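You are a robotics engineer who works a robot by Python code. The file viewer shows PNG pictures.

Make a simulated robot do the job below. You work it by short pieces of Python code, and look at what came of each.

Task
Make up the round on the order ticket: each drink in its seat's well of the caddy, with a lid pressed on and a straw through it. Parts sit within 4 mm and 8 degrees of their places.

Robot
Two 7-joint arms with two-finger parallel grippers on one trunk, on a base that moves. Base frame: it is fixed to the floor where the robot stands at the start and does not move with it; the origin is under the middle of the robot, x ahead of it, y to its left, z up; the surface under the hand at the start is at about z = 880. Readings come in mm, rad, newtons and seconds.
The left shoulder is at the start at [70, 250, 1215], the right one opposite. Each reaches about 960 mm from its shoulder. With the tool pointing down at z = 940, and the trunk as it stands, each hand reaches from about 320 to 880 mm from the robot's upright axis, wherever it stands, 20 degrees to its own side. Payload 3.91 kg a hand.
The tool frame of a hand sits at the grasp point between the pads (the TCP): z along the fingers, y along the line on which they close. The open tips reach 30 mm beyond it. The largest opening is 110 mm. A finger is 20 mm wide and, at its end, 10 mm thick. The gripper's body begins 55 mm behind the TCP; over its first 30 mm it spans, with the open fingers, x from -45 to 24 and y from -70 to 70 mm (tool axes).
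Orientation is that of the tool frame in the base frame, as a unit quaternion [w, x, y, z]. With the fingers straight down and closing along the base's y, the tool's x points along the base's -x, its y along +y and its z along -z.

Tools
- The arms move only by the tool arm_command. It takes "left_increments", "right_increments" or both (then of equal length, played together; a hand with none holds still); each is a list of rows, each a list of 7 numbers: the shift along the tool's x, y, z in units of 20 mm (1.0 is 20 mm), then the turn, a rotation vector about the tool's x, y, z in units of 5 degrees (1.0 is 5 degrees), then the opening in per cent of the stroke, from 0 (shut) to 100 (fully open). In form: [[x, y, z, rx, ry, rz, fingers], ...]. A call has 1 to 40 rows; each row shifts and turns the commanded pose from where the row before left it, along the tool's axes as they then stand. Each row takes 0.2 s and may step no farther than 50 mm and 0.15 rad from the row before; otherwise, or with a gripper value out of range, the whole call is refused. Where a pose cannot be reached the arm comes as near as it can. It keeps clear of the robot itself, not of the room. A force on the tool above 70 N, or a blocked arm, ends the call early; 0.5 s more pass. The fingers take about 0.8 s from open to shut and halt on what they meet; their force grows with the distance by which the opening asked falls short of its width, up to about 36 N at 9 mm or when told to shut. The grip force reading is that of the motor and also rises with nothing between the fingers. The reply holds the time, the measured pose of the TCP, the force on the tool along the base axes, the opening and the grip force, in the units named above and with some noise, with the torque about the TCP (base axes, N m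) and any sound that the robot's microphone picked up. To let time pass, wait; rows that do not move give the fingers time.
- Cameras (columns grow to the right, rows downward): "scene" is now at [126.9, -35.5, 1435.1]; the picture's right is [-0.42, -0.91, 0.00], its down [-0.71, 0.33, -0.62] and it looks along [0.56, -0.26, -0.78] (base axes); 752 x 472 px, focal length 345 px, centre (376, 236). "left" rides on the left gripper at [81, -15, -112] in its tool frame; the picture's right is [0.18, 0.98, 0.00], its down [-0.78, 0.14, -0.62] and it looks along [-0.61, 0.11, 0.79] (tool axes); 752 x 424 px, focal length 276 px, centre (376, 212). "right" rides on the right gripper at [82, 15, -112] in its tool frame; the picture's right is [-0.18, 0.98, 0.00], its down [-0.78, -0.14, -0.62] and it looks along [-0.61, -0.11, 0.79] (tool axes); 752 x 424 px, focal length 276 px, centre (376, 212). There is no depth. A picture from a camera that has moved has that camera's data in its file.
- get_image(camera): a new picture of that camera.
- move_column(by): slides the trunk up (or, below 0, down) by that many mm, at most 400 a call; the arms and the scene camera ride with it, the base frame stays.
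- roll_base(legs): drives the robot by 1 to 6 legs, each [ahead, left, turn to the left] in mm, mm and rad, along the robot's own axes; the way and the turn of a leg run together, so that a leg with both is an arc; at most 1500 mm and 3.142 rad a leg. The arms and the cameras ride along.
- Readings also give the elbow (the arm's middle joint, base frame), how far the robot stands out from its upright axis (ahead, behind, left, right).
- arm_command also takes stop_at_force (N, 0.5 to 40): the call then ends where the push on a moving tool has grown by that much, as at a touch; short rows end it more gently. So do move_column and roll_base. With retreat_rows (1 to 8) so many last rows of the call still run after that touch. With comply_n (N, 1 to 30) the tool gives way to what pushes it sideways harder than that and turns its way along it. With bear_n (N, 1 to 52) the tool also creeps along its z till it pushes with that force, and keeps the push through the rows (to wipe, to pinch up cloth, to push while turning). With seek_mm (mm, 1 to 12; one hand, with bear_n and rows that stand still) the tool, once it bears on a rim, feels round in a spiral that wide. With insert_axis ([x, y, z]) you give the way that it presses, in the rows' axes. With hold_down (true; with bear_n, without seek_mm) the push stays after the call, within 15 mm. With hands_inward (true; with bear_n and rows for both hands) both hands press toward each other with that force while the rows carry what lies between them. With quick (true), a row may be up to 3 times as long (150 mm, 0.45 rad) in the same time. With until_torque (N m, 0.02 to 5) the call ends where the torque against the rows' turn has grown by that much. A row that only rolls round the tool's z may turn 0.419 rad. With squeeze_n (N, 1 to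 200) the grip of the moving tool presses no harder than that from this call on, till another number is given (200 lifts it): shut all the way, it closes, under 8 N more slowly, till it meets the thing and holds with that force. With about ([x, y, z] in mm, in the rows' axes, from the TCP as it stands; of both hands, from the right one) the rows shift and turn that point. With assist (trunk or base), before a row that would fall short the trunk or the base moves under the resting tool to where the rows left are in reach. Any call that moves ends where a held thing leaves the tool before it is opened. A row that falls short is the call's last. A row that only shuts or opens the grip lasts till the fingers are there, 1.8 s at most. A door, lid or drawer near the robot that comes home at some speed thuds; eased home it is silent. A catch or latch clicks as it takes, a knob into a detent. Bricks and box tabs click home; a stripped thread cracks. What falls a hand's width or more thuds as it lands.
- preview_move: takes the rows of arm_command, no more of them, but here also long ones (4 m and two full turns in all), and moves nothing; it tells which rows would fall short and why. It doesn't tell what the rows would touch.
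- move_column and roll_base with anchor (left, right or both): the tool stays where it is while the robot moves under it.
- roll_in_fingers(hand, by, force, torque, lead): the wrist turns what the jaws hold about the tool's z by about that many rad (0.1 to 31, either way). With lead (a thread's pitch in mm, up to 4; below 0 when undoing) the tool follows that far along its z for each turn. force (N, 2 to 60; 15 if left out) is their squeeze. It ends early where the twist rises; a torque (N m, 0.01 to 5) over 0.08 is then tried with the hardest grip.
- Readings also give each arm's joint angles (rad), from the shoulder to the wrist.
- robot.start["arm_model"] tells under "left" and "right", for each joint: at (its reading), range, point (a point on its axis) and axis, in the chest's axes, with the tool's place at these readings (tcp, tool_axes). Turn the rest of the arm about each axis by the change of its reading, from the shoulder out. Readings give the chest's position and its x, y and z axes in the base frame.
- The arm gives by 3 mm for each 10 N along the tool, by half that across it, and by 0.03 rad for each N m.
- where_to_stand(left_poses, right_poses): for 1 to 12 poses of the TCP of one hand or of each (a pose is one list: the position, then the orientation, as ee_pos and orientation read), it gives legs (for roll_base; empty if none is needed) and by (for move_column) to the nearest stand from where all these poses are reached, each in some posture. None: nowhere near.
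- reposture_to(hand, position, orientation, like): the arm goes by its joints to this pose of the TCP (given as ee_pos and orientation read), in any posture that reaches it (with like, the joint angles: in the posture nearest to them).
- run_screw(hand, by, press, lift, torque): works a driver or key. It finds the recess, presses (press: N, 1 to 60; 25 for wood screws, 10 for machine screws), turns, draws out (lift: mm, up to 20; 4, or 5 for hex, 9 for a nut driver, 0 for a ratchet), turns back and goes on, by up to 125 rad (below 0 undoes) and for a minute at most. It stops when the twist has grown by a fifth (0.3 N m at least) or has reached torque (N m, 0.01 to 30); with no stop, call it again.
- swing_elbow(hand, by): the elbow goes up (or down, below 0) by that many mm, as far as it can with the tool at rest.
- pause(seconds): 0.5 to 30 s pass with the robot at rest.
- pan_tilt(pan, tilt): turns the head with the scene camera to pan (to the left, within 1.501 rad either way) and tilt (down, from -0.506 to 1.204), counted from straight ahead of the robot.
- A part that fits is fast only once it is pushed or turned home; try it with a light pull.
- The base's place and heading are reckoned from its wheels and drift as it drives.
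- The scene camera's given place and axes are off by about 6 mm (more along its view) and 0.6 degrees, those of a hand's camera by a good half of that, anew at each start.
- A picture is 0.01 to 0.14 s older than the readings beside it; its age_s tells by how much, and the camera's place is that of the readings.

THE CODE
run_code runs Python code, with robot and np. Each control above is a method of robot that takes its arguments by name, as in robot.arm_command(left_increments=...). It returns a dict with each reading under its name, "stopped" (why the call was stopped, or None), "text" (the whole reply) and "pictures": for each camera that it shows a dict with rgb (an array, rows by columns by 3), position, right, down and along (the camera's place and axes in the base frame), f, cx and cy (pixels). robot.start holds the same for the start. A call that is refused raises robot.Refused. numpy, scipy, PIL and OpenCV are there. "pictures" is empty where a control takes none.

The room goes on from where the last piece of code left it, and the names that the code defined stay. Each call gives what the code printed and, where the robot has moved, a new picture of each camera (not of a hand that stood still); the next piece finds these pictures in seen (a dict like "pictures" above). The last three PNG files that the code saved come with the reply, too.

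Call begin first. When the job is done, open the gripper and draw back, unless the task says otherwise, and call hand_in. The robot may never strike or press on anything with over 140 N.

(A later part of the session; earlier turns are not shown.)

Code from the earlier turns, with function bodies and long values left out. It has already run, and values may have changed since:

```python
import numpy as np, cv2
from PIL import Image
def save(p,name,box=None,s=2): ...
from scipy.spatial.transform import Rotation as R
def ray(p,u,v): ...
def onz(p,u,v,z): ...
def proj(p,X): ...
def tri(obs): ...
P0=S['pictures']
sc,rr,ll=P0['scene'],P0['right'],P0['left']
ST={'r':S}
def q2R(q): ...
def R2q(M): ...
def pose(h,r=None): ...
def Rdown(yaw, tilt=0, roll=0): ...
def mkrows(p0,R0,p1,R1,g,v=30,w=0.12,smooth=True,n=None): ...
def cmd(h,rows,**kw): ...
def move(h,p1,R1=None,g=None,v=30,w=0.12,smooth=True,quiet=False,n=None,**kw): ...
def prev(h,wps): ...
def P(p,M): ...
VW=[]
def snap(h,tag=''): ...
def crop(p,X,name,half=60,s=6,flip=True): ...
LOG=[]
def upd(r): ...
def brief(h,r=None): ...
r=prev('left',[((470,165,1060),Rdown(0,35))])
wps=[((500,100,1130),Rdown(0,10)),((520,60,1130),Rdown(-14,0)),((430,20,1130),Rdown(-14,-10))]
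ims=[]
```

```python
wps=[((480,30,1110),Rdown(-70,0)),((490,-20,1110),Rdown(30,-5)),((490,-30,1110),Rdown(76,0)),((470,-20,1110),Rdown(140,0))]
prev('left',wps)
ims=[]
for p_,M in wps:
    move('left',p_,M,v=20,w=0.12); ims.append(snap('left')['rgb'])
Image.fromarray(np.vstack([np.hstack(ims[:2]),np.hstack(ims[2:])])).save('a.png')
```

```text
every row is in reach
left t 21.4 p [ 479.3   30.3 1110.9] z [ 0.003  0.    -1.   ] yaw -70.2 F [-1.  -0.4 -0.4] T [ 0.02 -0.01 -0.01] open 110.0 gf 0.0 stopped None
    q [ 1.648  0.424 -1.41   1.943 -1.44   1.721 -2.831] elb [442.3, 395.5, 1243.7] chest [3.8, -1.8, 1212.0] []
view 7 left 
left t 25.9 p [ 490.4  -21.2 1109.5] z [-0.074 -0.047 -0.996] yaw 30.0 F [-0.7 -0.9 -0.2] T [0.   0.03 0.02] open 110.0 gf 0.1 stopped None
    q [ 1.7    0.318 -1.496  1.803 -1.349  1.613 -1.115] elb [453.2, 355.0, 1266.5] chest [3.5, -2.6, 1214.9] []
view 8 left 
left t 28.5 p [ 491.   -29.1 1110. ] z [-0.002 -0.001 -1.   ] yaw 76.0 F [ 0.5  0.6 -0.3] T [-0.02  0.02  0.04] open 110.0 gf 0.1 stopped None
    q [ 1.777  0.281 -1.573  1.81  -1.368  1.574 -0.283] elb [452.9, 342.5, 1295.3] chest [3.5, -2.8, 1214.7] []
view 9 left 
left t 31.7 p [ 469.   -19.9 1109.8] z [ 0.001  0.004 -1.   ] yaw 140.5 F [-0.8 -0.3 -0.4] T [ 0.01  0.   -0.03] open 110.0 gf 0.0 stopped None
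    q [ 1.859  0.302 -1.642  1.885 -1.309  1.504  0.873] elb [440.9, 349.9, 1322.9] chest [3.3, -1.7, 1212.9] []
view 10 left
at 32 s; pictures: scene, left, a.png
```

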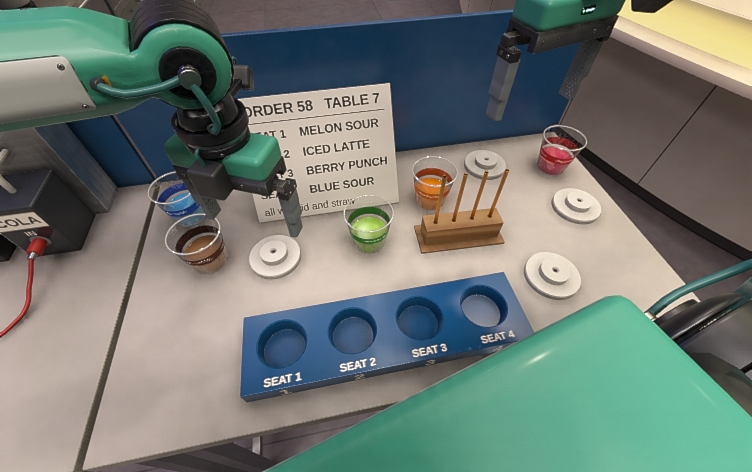

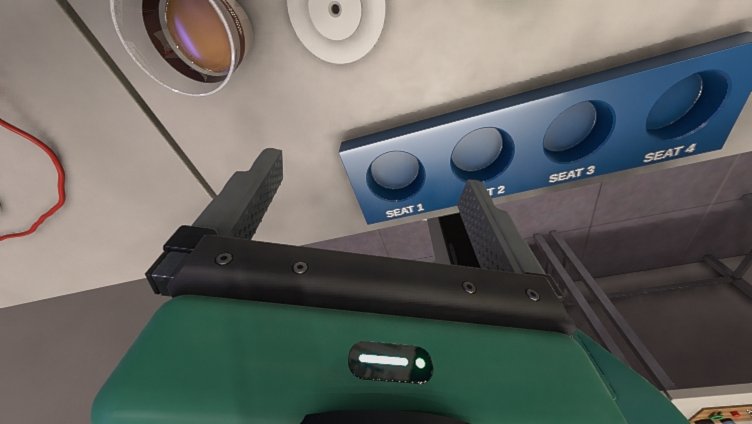

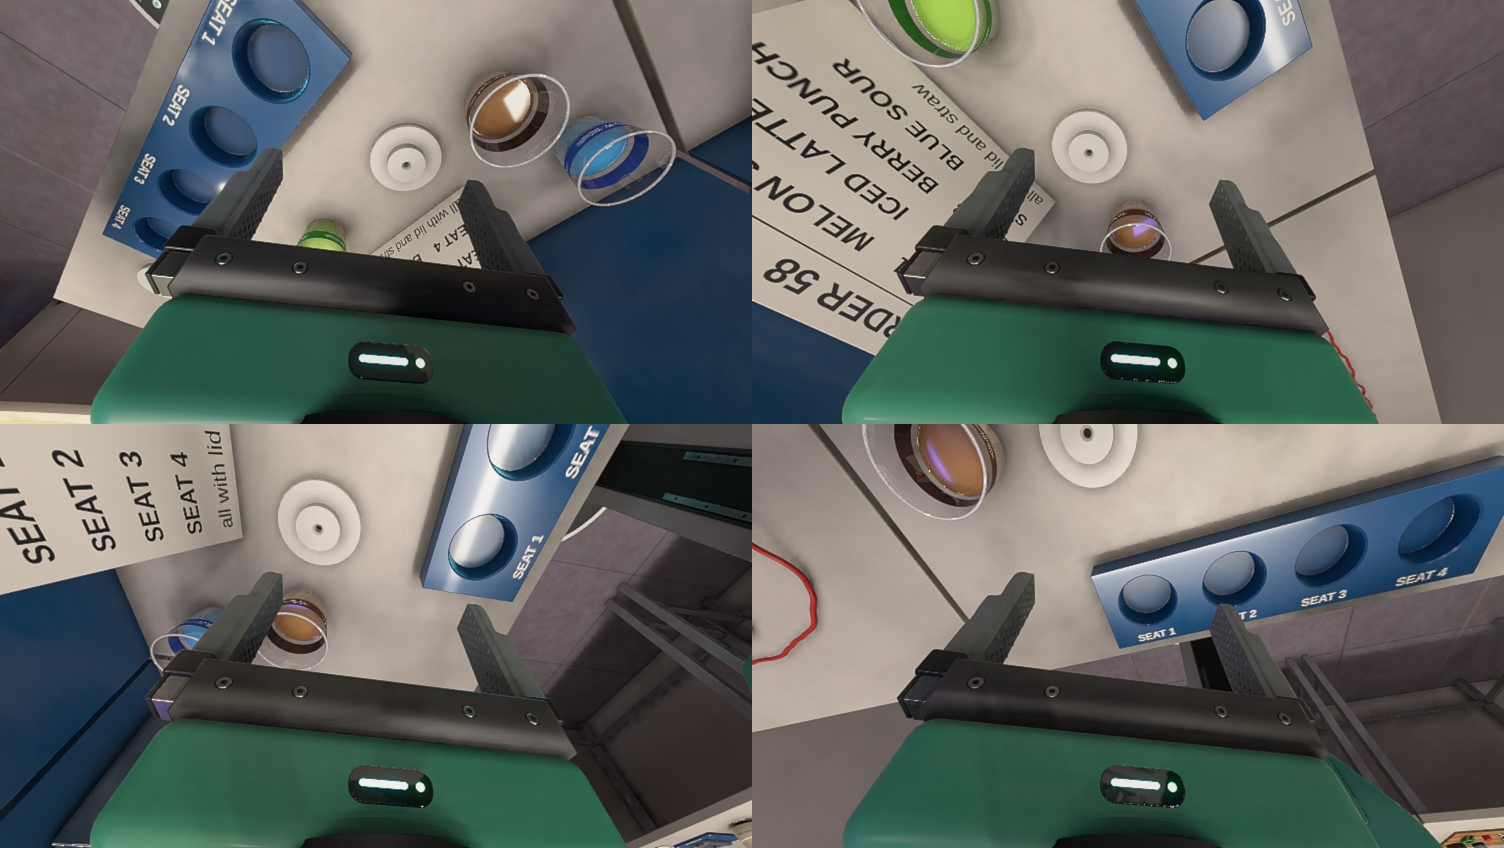

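```python
def sheet(views,X,name,half=40,s=4,cols=4,draw=None):
    ims=[]
    for i in views:
        p=VW[i] if isinstance(i,(int,np.integer)) else i
        u,v=proj(p,X);u=int(round(u));v=int(round(v))
        if not(-half<u<752+half and -half<v<472+half) or (np.asarray(X)-p['position'])@p['along']<0: continue
        im=cv2.copyMakeBorder(p['rgb'],300,300,300,300,cv2.BORDER_CONSTANT)[v+300-half:v+300+half,u+300-half:u+300+half]
        im=cv2.resize(np.ascontiguousarray(im),None,fx=s,fy=s,interpolation=cv2.INTER_CUBIC)
        if draw is not None:
            for uv in draw(p):
                x,y=(uv[0]-(u-half)+0.5)*s-0.5,(uv[1]-(v-half)+0.5)*s-0.5
                cv2.circle(im,(int(round(x)),int(round(y))),1,(255,0,0),-1)
        cv2.putText(im,f"{i if isinstance(i,(int,np.integer)) else p.get('tag','')}: {u-half},{v-half}",(2,14),0,0.5,(255,255,0),1)
        ims.append(im)
    while len(ims)%cols: ims.append(np.zeros_like(ims[0]))
    Image.fromarray(np.vstack([np.hstack(ims[i:i+cols]) for i in range(0,len(ims),cols)])).save(name)
obs=[(VW[1],176.5,67.5),(VW[2],158,99),(VW[4],270,85),(VW[5],311.5,128),(VW[6],346.5,217),(VW[7],406.5,165),(VW[8],336,153),(VW[9],318,104),(VW[10],335,9),(ll,359,66)]
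print(tri(obs))
sheet(range(11),tri(obs)[0],'a.png',50,4)
print(tri([(VW[6],397.5,131),(VW[7],352,56),(VW[8],451,120),(VW[9],421.5,161),(VW[10],339,151)]))
```

```text
(array([558.881, -22.901, 906.565]), [array([-3.2, -2. ]), array([-6.5, -0.3]), array([-1.8, -3.1]), array([ 0.3, -1.2]), array([0.6, 0.2]), array([ 2.2, -2.6]), array([-0.2,  0.6]), array([-2.2,  0. ]), array([-3.7, -6.1]), array([ 1.6, -1.7])])
(array([440.487,  49.616, 918.652]), [array([-1.8, -0.1]), array([-0.6, -0.4]), array([ 0.7, -0.3]), array([0.5, 0.9]), array([-1.7, -1.3])])
at 32 s; pictures: a.png
```

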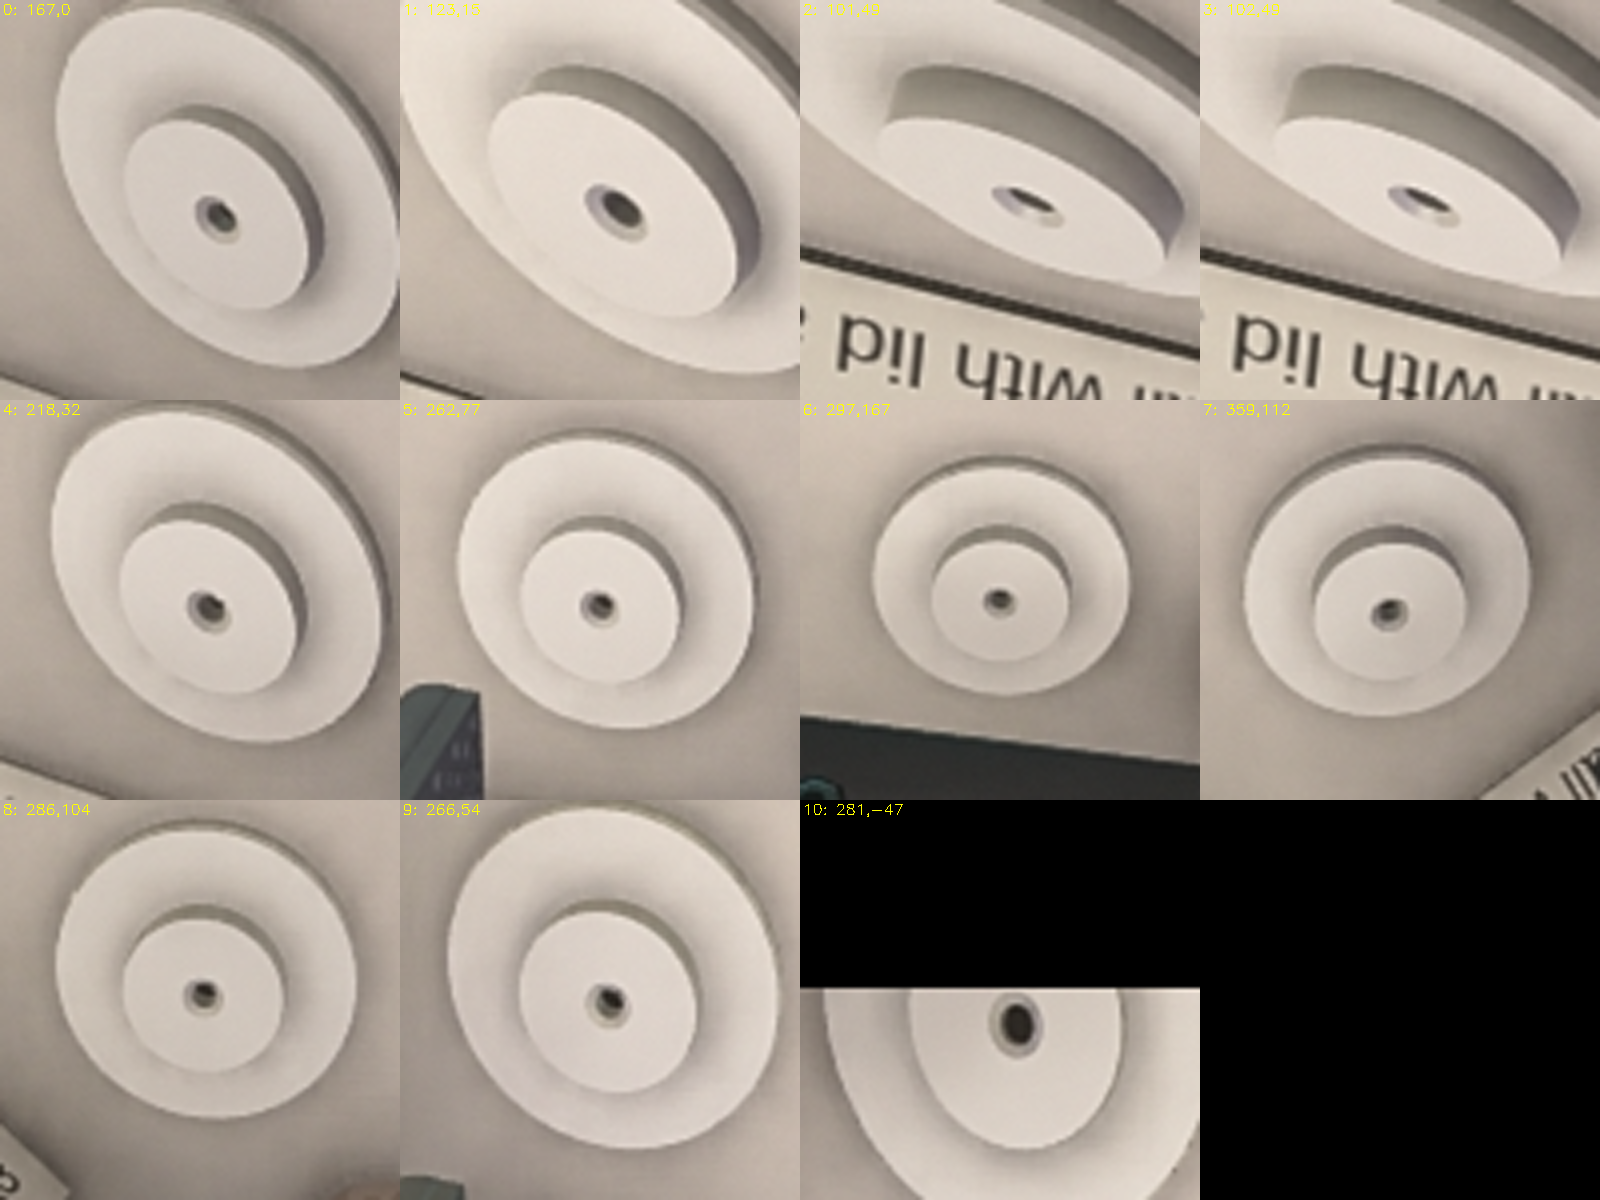

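```python
from scipy.optimize import least_squares
CAL={c:np.zeros(11) for c in ('left','right','scene')}  # t(3, cam axes) r(3) df k1 k2 dcx dcy
def camof(p):
    if 'cam' in p: return p['cam']
    raise ValueError
for k,p in P0.items(): p['cam']=k; p['tag']='start'+k
def camRt(p,c=None,dv=None):
    c=CAL[camof(p)] if c is None else c
    if '_M' not in p:
        M=np.array([p['right'],p['down'],p['along']]).T
        U,_,Vt=np.linalg.svd(M); p['_M']=U@Vt
    M=p['_M']
    o=np.array(p['position'],float)+M@c[:3]
    M=M@R.from_rotvec(c[3:6]).as_matrix()
    if dv is None: dv=p.get('dv')
    if dv is not None:
        o=o+dv[:3]; M=R.from_rotvec(dv[3:6]).as_matrix()@M
    return o,M,c
def proj(p,X,c=None,dv=None):
    o,M,c=camRt(p,c,dv)
    q=(np.asarray(X,float)-o)@M
    xy=q[...,:2]/q[...,2:3]
    r2=np.minimum((xy**2).sum(-1,keepdims=True),3.5)
    xy=xy*(1+c[7]*r2+c[8]*r2**2)
    return xy*p['f']*(1+c[6])+[p['cx']-0.5+c[9],p['cy']-0.5+c[10]]
def rays(p,uv,c=None,dv=None):
    o,M,c=camRt(p,c,dv)
    xd=(np.asarray(uv,float)-[p['cx']-0.5+c[9],p['cy']-0.5+c[10]])/(p['f']*(1+c[6]))
    xy=xd.copy()
    for _ in range(25):
        r2=(xy**2).sum(-1,keepdims=True); xy=xd/(1+c[7]*r2+c[8]*r2**2)
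    d=np.concatenate([xy,np.ones_like(xy[...,:1])],-1)@M.T
    return o,d/np.linalg.norm(d,axis=-1,keepdims=True)
def ray(p,u,v): return rays(p,[u,v])
PT={}
PT['lidA']=[(VW[0],221.1,54.4),(VW[1],176.9,68.9),(VW[2],157.1,99.9),(VW[3],157.6,100.1),(VW[4],269.9,84.4),(VW[5],311.1,128.4),(VW[6],346.6,216.9),(VW[7],406.1,164.9),(VW[8],336.4,152.9),(VW[9],317.6,104.9),(VW[10],334.6,8.9),(ll,358.5,65.5)]
PT['cadBL']=[(VW[6],397.5,131),(VW[7],352,56),(VW[8],451,120),(VW[9],421.5,161),(VW[10],339,151)]
PT['cadFL']=[(VW[6],420.5,12),(VW[8],560,46),(VW[9],513,178),(VW[10],367,224)]
PT['tBL']=[(ll,355,133),(VW[1],224,141),(VW[2],219,141),(VW[4],286,146),(VW[5],333,186),(VW[8],303,202),(VW[9],242,114)]
PT['tBR']=[(ll,144,46),(VW[4],33,58),(VW[5],126,158)]
PT['tTR']=[(ll,7,208),(VW[5],29,339)]
names=list(PT)
def res(x):
    c=np.zeros(11);c[:8]=x[:8];out=[]
    for i,n in enumerate(names):
        for p,u,v in PT[n]: out+=list(proj(p,x[8+3*i:11+3*i],c)-[u,v])
    return np.r_[out,x[:3]/3,x[3:6]/0.006,x[6]/0.02]
x0=np.r_[np.zeros(8),np.concatenate([tri(PT[n])[0] for n in names])]
s=least_squares(res,x0,x_scale='jac');print(np.round(s.x[:8],4),np.sqrt(np.mean(res(x0)**2)),np.sqrt(np.mean(s.fun**2)))
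CAL['left'][:8]=s.x[:8]
for n in names: print(n,tri(PT[n]))
```

```text
[-0.07  -1.35  -2.838  0.003 -0.004  0.005 -0.007 -0.006] 1.9194856303005534 0.6675939547021128
lidA (array([558.156, -25.325, 902.427]), [array([-1.1, -0.8]), array([ 1., -0.]), array([-1.,  0.]), array([-1.4, -0.3]), array([-0.7, -0.3]), array([ 0.6, -0. ]), array([ 0. , -0.1]), array([ 0.6, -0.9]), array([-0.4,  0.4]), array([ 0.2, -0.3]), array([0.4, 0.2]), array([0.6, 1.4])])
cadBL (array([438.912,  51.933, 908.613]), [array([-1. , -0.6]), array([ 0.1, -0.1]), array([-0.3,  0.3]), array([0.2, 0.6]), array([-0.6, -0.3])])
cadFL (array([320.062,  80.85 , 912.209]), [array([-0.1, -0.5]), array([-0. ,  1.7]), array([-0.4, -1. ]), array([0.4, 0.6])])
tBL (array([657.158, -17.259, 882.796]), [array([1.3, 0.9]), array([0.5, 0.9]), array([-0.4,  1.2]), array([ 0.3, -0.4]), array([-0. , -0.7]), array([-0.5, -0.7]), array([ 0.3, -1.6])])
tBR (array([ 585.669, -308.304,  884.746]), [array([0.5, 0.9]), array([-0.1,  0.6]), array([-0.5, -1.1])])
tTR (array([ 699.985, -337.132, 1094.489]), [array([-0.7, -0.5]), array([0.7, 0.2])])
at 32 s; pictures: none, as the robot has not moved
```

```python
move('left',(500,200,1160),Rdown(76,0),v=20,w=0.14)
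wps=[((430,-330,1160),Rdown(-14,0)),((420,-220,1110),Rdown(-14,-5)),((430,-190,1060),Rdown(-5,10))]
prev('right',wps)
ims=[]
for p_,M in wps:
    move('right',p_,M,v=15,w=0.08); ims.append(snap('right')['rgb'])
Image.fromarray(np.vstack(ims)).save('a.png')
crop(VW[-1],(505,-203,930),'b.png',60,7);
```

```text
left t 35.6 p [ 500.9  198.2 1158.7] z [-0.002 -0.004 -1.   ] yaw 76.0 F [-0.2  0.   0.1] T [-0.01  0.02 -0.01] open 110.0 gf 0.0 stopped None
    q [ 1.841  0.827 -1.525  1.995 -1.3    1.714 -0.623] elb [344.9, 529.5, 1294.6] chest [3.4, -0.5, 1214.6] []
every row is in reach
right t 38.3 p [ 432.2 -328.2 1161.6] z [ 0.004 -0.    -1.   ] yaw -13.8 F [-0.4 -0.8  0.9] T [ 0.02 -0.01  0.01] open 110.1 gf 0.1 stopped None
    q [-0.253  2.258  0.375  2.185  2.155 -1.239  0.977] elb [152.3, -553.1, 1463.6] chest [3.7, -0.3, 1214.6] []
view 11 right 
right t 41.2 p [ 416.5 -221.3 1108.1] z [-0.083  0.016 -0.996] yaw -14.3 F [ 0.4 -0.6  0.6] T [0.03 0.01 0.03] open 110.1 gf 0.1 stopped None
    q [-0.642  2.363  0.742  2.25   2.114 -1.176  1.318] elb [256.7, -521.9, 1442.8] chest [4.5, -0.8, 1214.5] []
view 12 right 
right t 42.9 p [ 431.  -191.7 1061.3] z [ 0.165 -0.011 -0.986] yaw -5.0 F [-0.5 -0.5 -0.2] T [-0.03  0.   -0.02] open 110.1 gf 0.0 stopped None
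    q [-0.803  2.412  0.831  2.354  1.686 -1.066  1.515] elb [303.1, -509.3, 1419.5] chest [4.3, 0.3, 1213.4] []
view 13 right
at 43 s; pictures: scene, right, left, a.png, b.png
```

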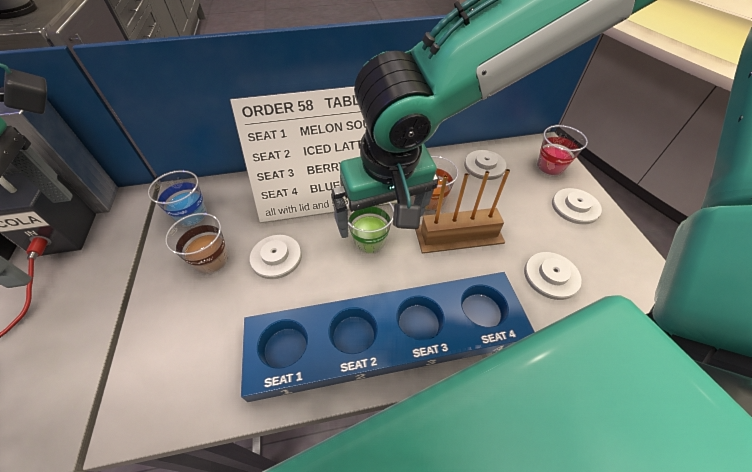

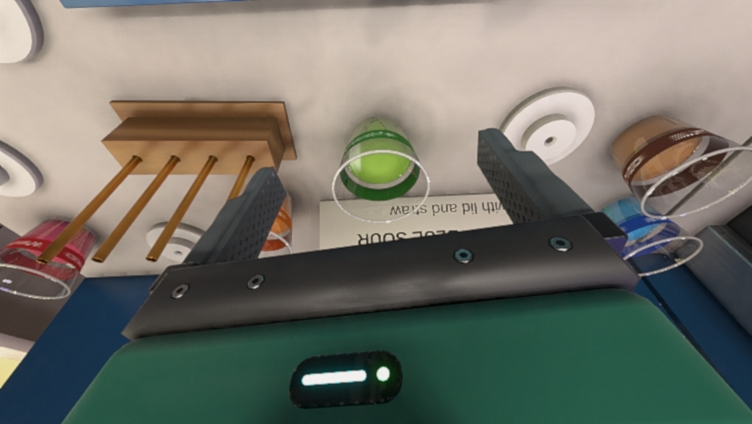

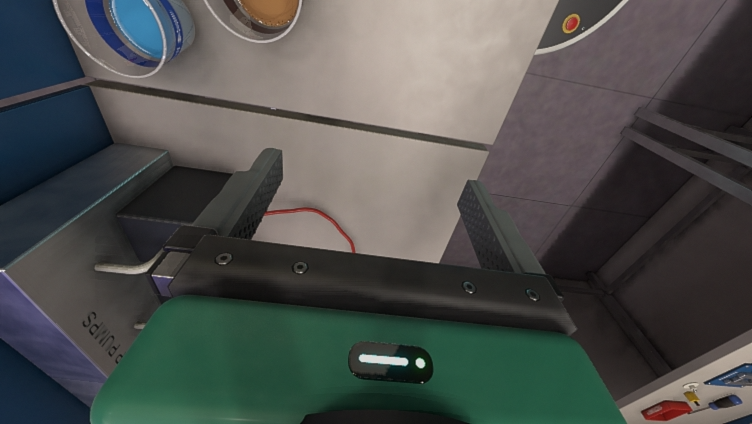

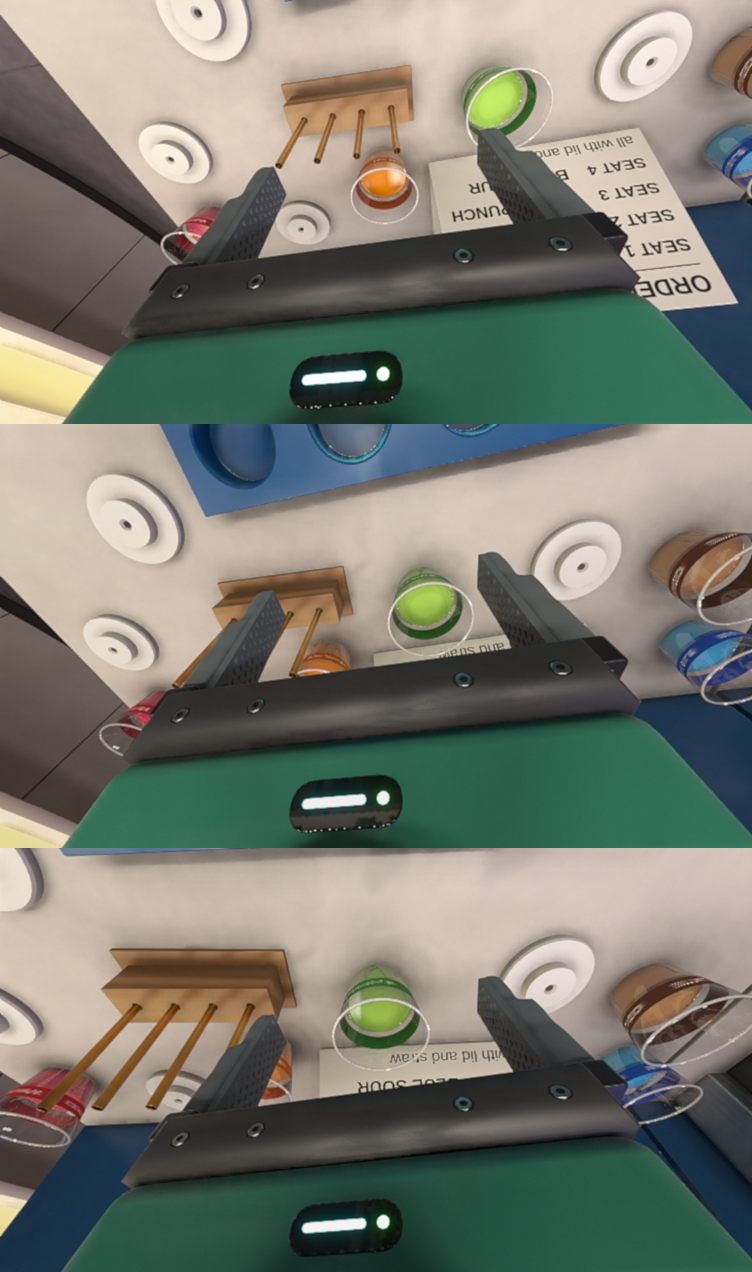

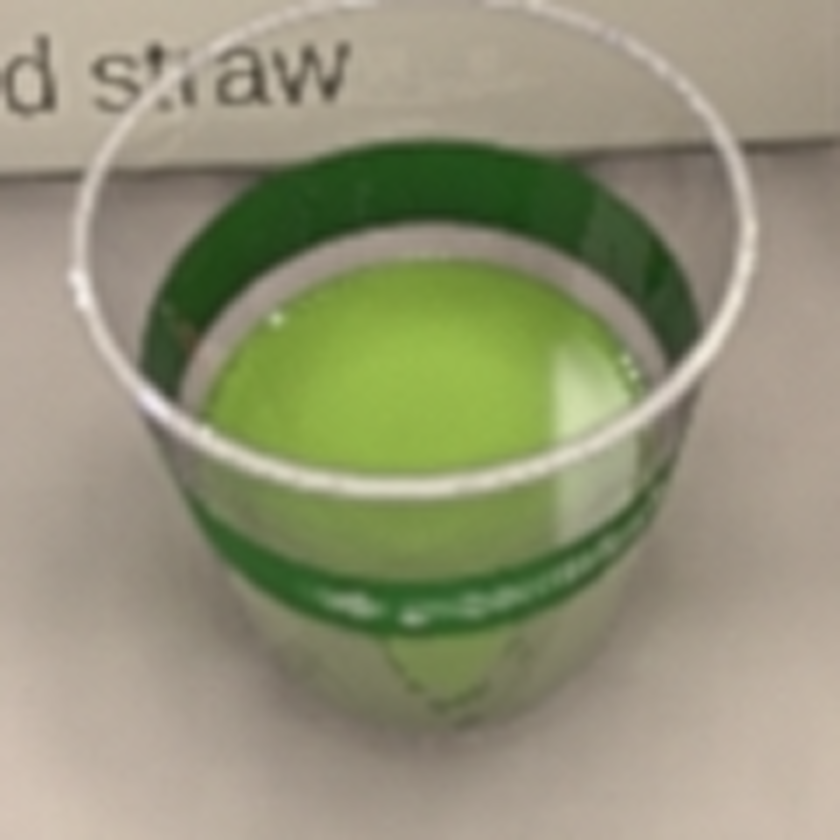

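```python
prev('right',[((445,-195,1030),Rdown(10,25)),((455,-200,1015),Rdown(10,35))])
prev('right',[((445,-170,1030),Rdown(-20,25)),((455,-170,1015),Rdown(-20,35))])
for cam in (sc,):
    crop(cam,(505,-203,930),'a.png',35,12,False)
sheet([5,4,8],(505,-203,930),'b.png',60,5,3)
```

```text
every row is in reach
every row is in reach
at 43 s; pictures: scene, a.png, b.png
```

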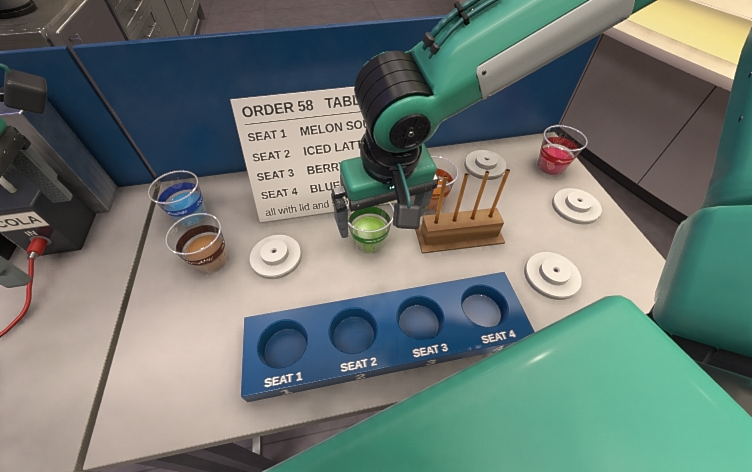

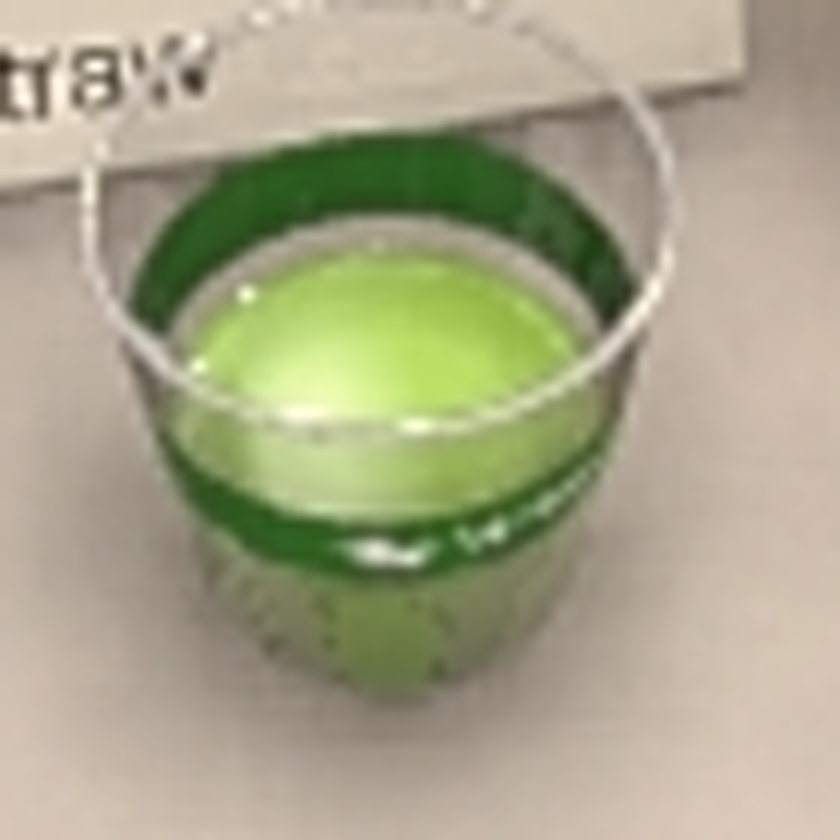

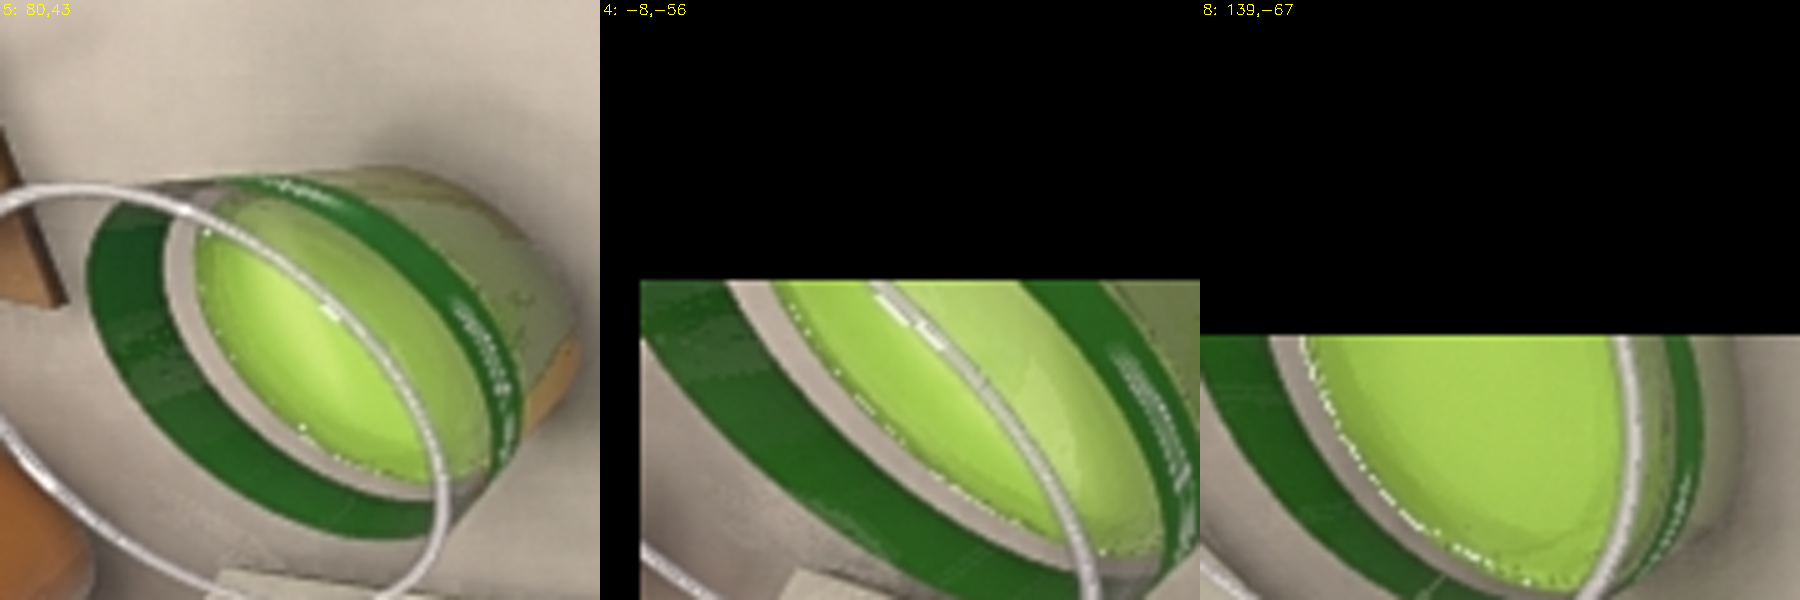

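```python
move('right',(440,-200,1040),Rdown(12,25),v=8,w=0.05)
p=snap('right')
move('right',(450,-205,1015),Rdown(15,35),v=8,w=0.05)
p=snap('right')
crop(VW[-1],(505,-203,930),'b.png',60,7);
```

```text
right t 45.5 p [ 439.2 -199.2 1040. ] z [ 0.415  0.085 -0.906] yaw 12.0 F [-0.2 -0.4 -0.1] T [ 0.03  0.01 -0.03] open 110.1 gf 0.0 stopped None
    q [-0.843  2.325  0.75   2.482  1.189 -0.963  1.494] elb [287.8, -533.4, 1392.7] chest [3.5, 0.5, 1216.1] []
view 14 right 
right t 47.2 p [ 451.4 -204.4 1014.1] z [ 0.557  0.149 -0.817] yaw 14.8 F [-0.8  0.8 -0.7] T [-0.02  0.   -0.03] open 110.1 gf 0.1 stopped None
    q [-0.929  2.276  0.672  2.519  0.771 -0.942  1.648] elb [294.5, -544.1, 1361.5] chest [4.2, -1.0, 1214.9] []
view 15 right
at 47 s; pictures: scene, right, b.png
```

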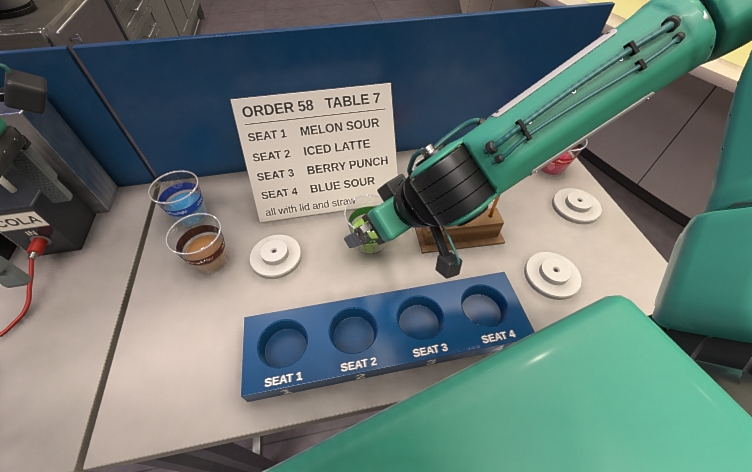

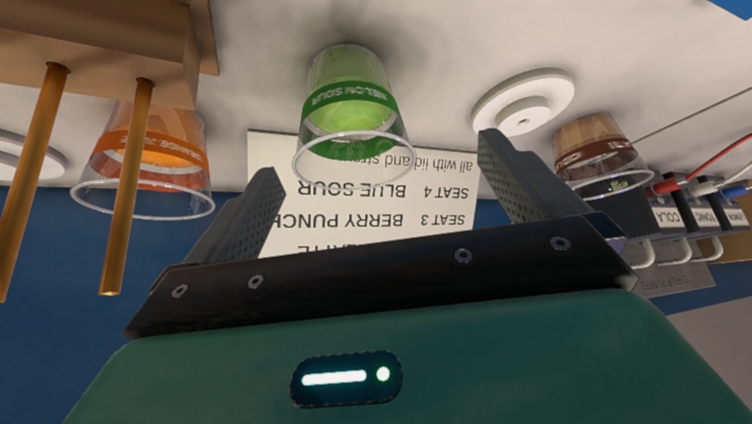

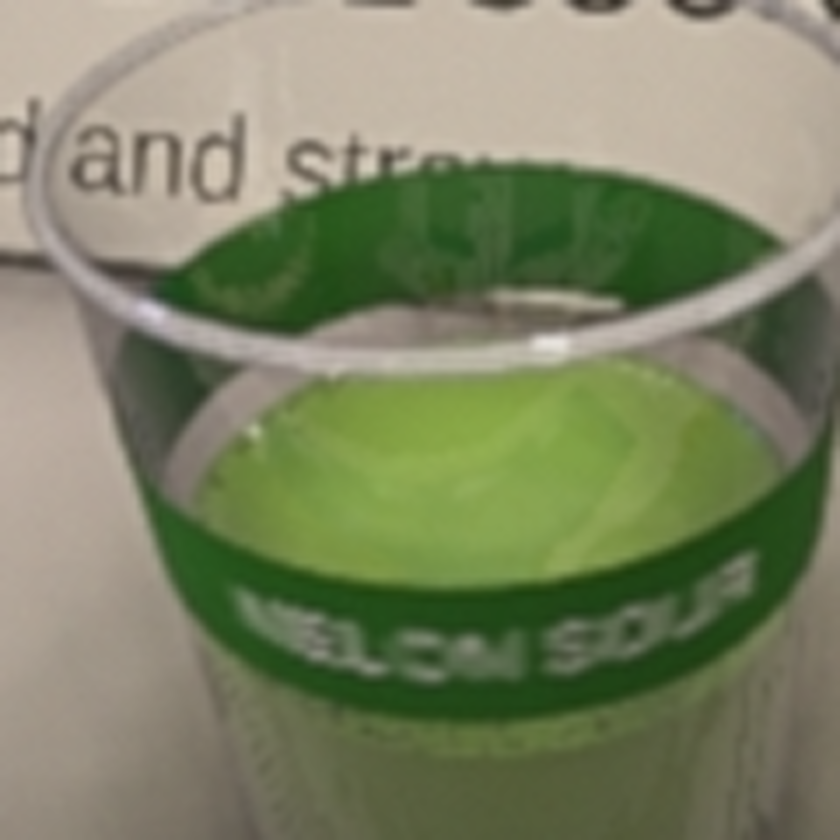

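```python
move('right',(440,-200,1130),Rdown(10,15),v=12,w=0.06)
wps=[((380,-420,1140),Rdown(-14,-10)),((400,-560,1130),Rdown(-40,0)),((450,-560,1130),Rdown(-100,0)),((400,-540,1130),Rdown(40,0)),((370,-430,1130),Rdown(76,0)),((380,-250,1130),Rdown(76,-5))]
prev('right',wps)
ims=[]
for p_,M in wps:
    move('right',p_,M,v=25,w=0.12); ims.append(snap('right')['rgb'])
Image.fromarray(np.vstack([np.hstack(ims[:2]),np.hstack(ims[2:4]),np.hstack(ims[4:])])).save('a.png')
```

```text
right t 50.6 p [ 439.7 -198.4 1131. ] z [ 0.251  0.044 -0.967] yaw 10.2 F [ 0.2 -0.2  0. ] T [-0.02  0.    0.  ] open 110.1 gf 0.0 stopped None
    q [-0.565  2.379  0.766  2.349  1.824 -1.014  1.129] elb [245.1, -516.8, 1459.1] chest [3.2, 0.3, 1216.3] []
every row is in reach
right t 53.6 p [ 380.7 -422.5 1138.5] z [-0.165  0.044 -0.985] yaw -13.6 F [ 0.  -0.3 -0.6] T [ 0.03 -0.01 -0.02] open 110.1 gf 0.1 stopped None
    q [-0.192  1.773  0.405  2.161  1.988 -1.731  0.913] elb [103.4, -639.9, 1301.7] chest [4.4, -1.8, 1216.1] []
view 16 right 
right t 56.5 p [ 398.3 -559.5 1130.1] z [ 0.001 -0.003 -1.   ] yaw -40.2 F [-1.   0.3  0.7] T [ 0.    0.   -0.04] open 110.1 gf 0.0 stopped None
    q [-0.218  1.408  0.648  1.967  1.581 -2.021  1.031] elb [74.1, -647.3, 1159.9] chest [3.6, -0.6, 1214.8] []
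view 17 right 
right t 59.6 p [ 450.5 -561.2 1129.9] z [-0.001  0.004 -1.   ] yaw -100.1 F [-0.1  0.4  0.3] T [-0.01 -0.01 -0.01] open 110.1 gf 0.0 stopped None
    q [-0.253  1.634  0.485  1.836  1.695 -1.775  2.047] elb [95.3, -648.5, 1243.9] chest [3.9, -0.6, 1214.7] []
view 18 right 
right t 66.1 p [ 401.  -539.7 1129.5] z [-0.001  0.002 -1.   ] yaw 40.1 F [-0.2 -0.6 -0.3] T [0.02 0.02 0.03] open 110.1 gf 0.0 stopped None
    q [-0.19   1.433  0.599  2.007  1.618 -1.997 -0.307] elb [77.2, -646.8, 1166.7] chest [3.7, -0.6, 1214.7] []
view 19 right 
right t 68.4 p [ 367.2 -428.1 1132.3] z [-0.004 -0.005 -1.   ] yaw 75.6 F [-0.2 -0.2  0.2] T [0.03 0.04 0.  ] open 110.1 gf 0.1 stopped None
    q [-0.162  1.566  0.515  2.274  1.796 -1.845 -0.586] elb [87.3, -649.3, 1222.0] chest [3.6, -0.3, 1214.7] []
view 20 right 
right t 71.0 p [ 380.4 -250.9 1129.3] z [-0.021 -0.077 -0.997] yaw 76.1 F [-0.2  0.2  0.7] T [0.02 0.01 0.04] open 110.1 gf 0.1 stopped None
    q [-0.515  2.281  0.73   2.368  2.054 -1.286 -0.192] elb [215.1, -544.1, 1443.6] chest [4.0, -0.4, 1213.2] []
view 21 right
at 71 s; pictures: scene, right, a.png
```

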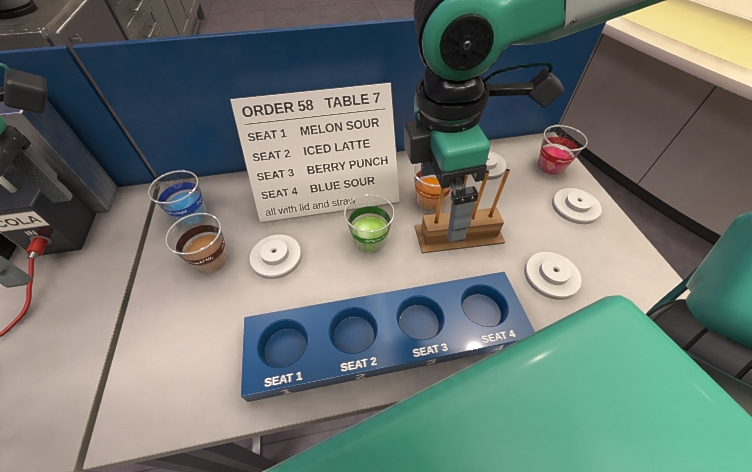

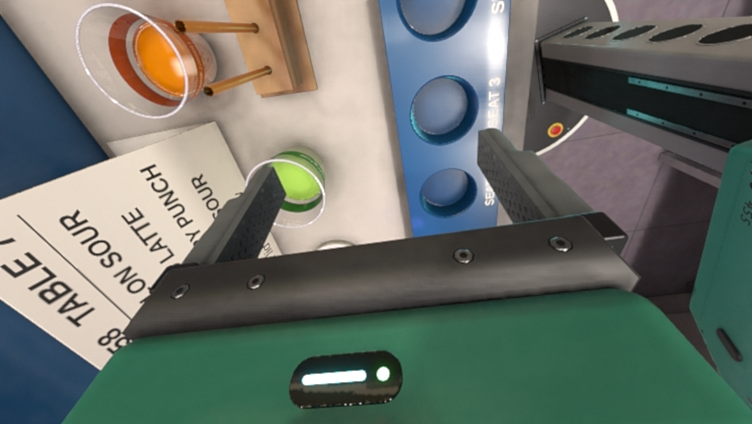

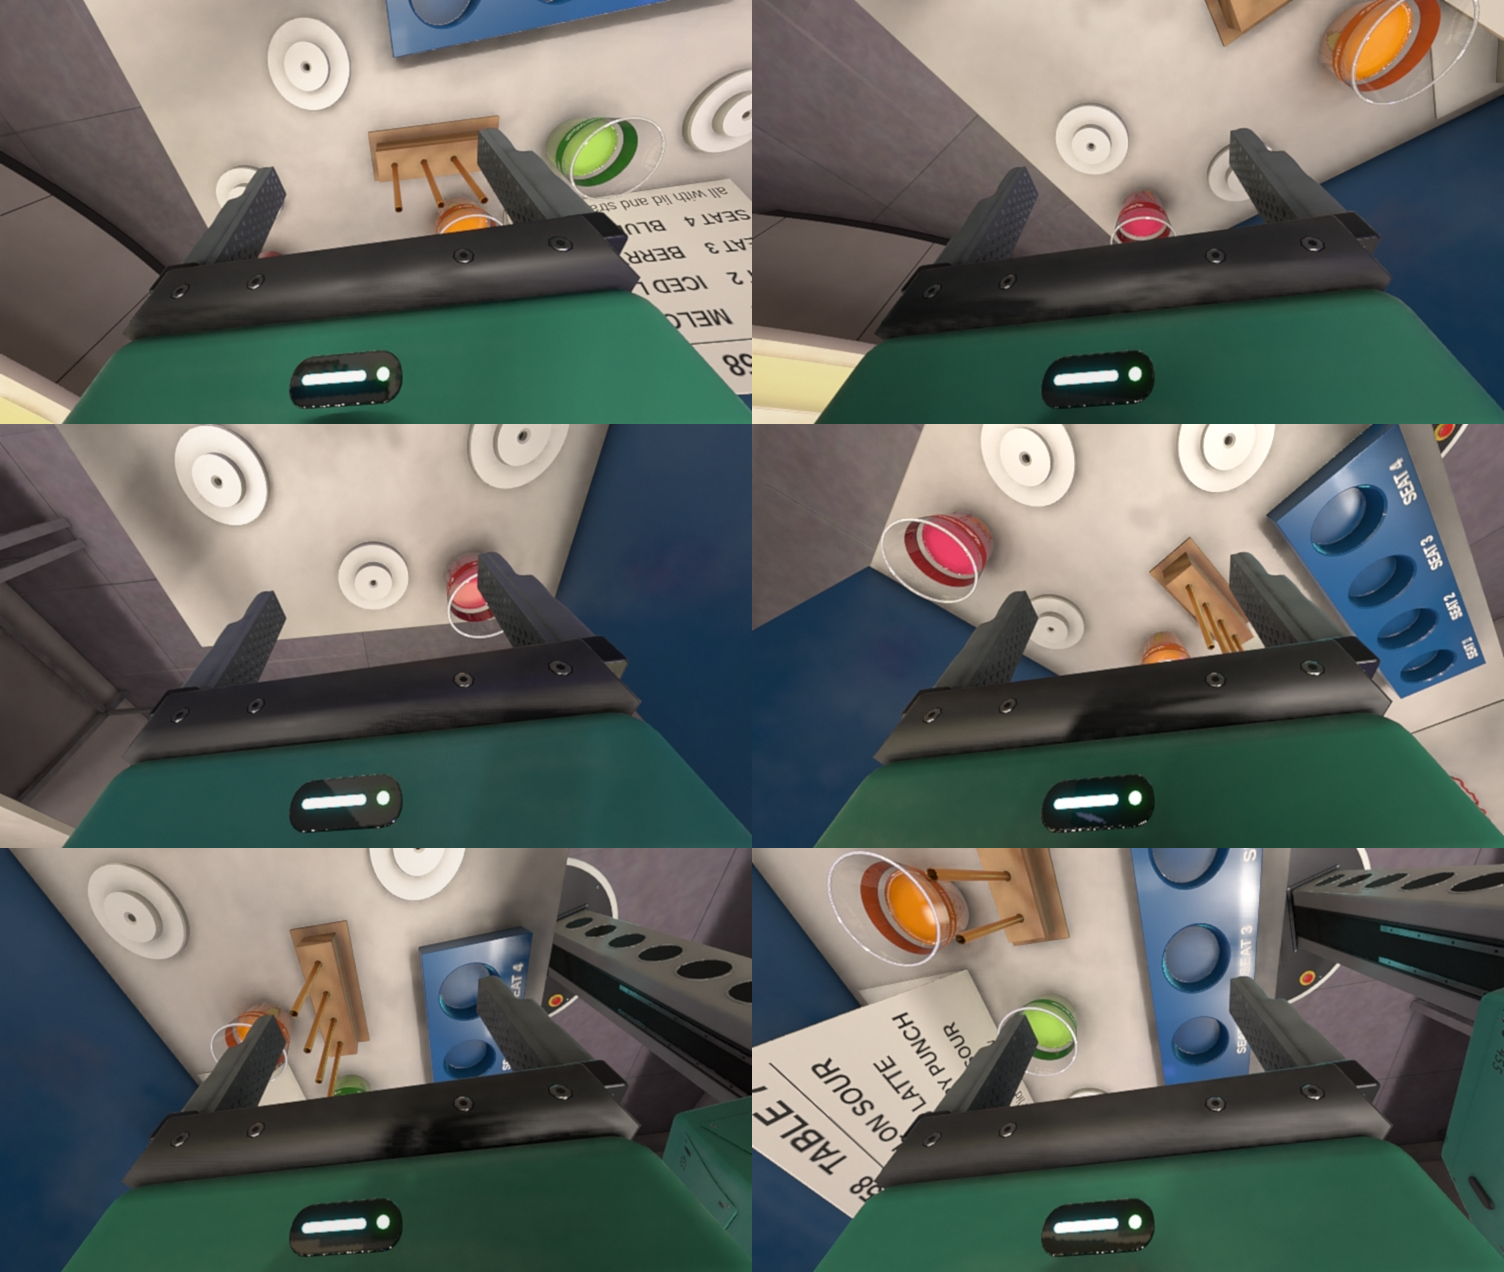

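```python
from scipy import ndimage as ndi
def gray(p):
    if '_g' not in p: p['_g']=cv2.cvtColor(p['rgb'],cv2.COLOR_RGB2GRAY).astype(float)
    return p['_g']
def hole(p,X,search=9,rmm=6.5):
    g=gray(p);u,v=proj(p,X)
    if not(6<u<745 and 6<v<g.shape[0]-7): return None
    o,M,c=camRt(p);d=(np.asarray(X)-o)@M[:,2]
    if d<=0: return None
    rp=rmm*p['f']/d
    gs=ndi.gaussian_filter(g,max(0.8,rp*0.25))
    yy,xx=np.mgrid[:g.shape[0],:g.shape[1]]
    m=(xx-u)**2+(yy-v)**2<search**2
    k=np.argmin(np.where(m,gs,999));u,v=xx.flat[k],yy.flat[k]
    for _ in range(3):
        r2=(xx-u)**2+(yy-v)**2
        ring=(r2>(rp*1.15)**2)&(r2<(rp*1.15+2)**2)
        bg=np.median(g[ring])
        w=np.clip(bg-g-8,0,45)*(r2<(rp*1.15)**2)
        if w.sum()<=0: return None
        u,v=(w*xx).sum()/w.sum(),(w*yy).sum()/w.sum()
    if bg<140 or np.percentile(g[ring],20)<bg-25 or bg-gs.flat[k]<35: return None
    return u,v
LID=dict(A=(558,-25,902),B=(610,-554,902),C=(410,-645,902),D=(302,-480,902))
ALL=VW+[rr,ll,sc]
for n,X in LID.items():
    ob=[]
    for i,p in enumerate(ALL):
        h=hole(p,X)
        if h: ob.append((p,*h))
    PT['lid'+n]=ob
    print(n,[(([j for j,q in enumerate(ALL) if q is o[0]])[0],round(o[1],1),round(o[2],1)) for o in ob]); print(tri(ob))
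```

```text
A [(0, np.float64(220.5), np.float64(53.8)), (1, np.float64(176.1), np.float64(67.1)), (2, np.float64(156.3), np.float64(99.0)), (3, np.float64(156.3), np.float64(98.9)), (4, np.float64(269.4), np.float64(84.4)), (5, np.float64(311.2), np.float64(128.5)), (6, np.float64(346.4), np.float64(217.2)), (7, np.float64(406.0), np.float64(165.2)), (8, np.float64(336.2), np.float64(152.6)), (9, np.float64(317.7), np.float64(104.7)), (10, np.float64(334.7), np.float64(9.1)), (11, np.float64(650.5), np.float64(62.2)), (12, np.float64(581.6), np.float64(142.8)), (13, np.float64(549.1), np.float64(140.6)), (15, np.float64(522.9), np.float64(120.9)), (22, np.float64(635.3), np.float64(116.3)), (23, np.float64(358.2), np.float64(66.0)), (24, np.float64(272.8), np.float64(250.9))]
(array([554.795, -23.497, 904.2  ]), [array([-0.2, -2.5]), array([ 1.5, -0.6]), array([-1.1,  0.4]), array([-0.9,  0.3]), array([ 0.6, -2.3]), array([ 1.1, -2.3]), array([ 1.1, -1.9]), array([-0.5, -2.8]), array([2.4, 0.1]), array([3.1, 1.8]), array([0.5, 5. ]), array([-5.1,  6.7]), array([-4.2,  5.8]), array([-1.2,  3.4]), array([0.1, 7.2]), array([-3.2,  4.5]), array([ 2.6, -1.4]), array([1.9, 0.9])])
B [(6, np.float64(15.4), np.float64(270.8)), (11, np.float64(300.6), np.float64(229.0)), (18, np.float64(522.6), np.float64(12.5)), (19, np.float64(298.3), np.float64(205.0)), (20, np.float64(130.3), np.float64(69.2)), (22, np.float64(312.3), np.float64(196.3))]
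(array([ 607.906, -554.93 ,  900.93 ]), [array([ 2.3, -0.4]), array([0.7, 1.3]), array([-4.9, 12.5]), array([0.8, 1.6]), array([7.4, 4.5]), array([-0.1,  1.6])])
C [(11, np.float64(169.7), np.float64(159.2)), (12, np.float64(112.6), np.float64(225.8)), (17, np.float64(338.6), np.float64(146.4)), (18, np.float64(372.9), np.float64(159.1)), (19, np.float64(273.3), np.float64(35.0)), (22, np.float64(205.0), np.float64(97.6)), (24, np.float64(579.1), np.float64(199.7))]
(array([ 409.305, -650.643,  902.945]), [array([2.4, 1.2]), array([2.6, 0.6]), array([-1.2,  3. ]), array([-2.7,  5. ]), array([5., 5.]), array([1.8, 1.9]), array([1.8, 2.4])])
D [(11, np.float64(196.7), np.float64(13.2)), (12, np.float64(125.9), np.float64(101.0)), (16, np.float64(305.5), np.float64(66.4)), (18, np.float64(216.4), np.float64(57.7)), (19, np.float64(476.8), np.float64(16.6)), (20, np.float64(418.4), np.float64(1.3)), (24, np.float64(555.1), np.float64(269.7))]
(array([ 294.006, -479.181,  902.342]), [array([2.7, 3.4]), array([3.6, 1.9]), array([0.5, 3.5]), array([1.3, 8.3]), array([0.4, 6.3]), array([5.4, 3.9]), array([2.9, 2.7])])
at 71 s; pictures: none, as the robot has not moved
```

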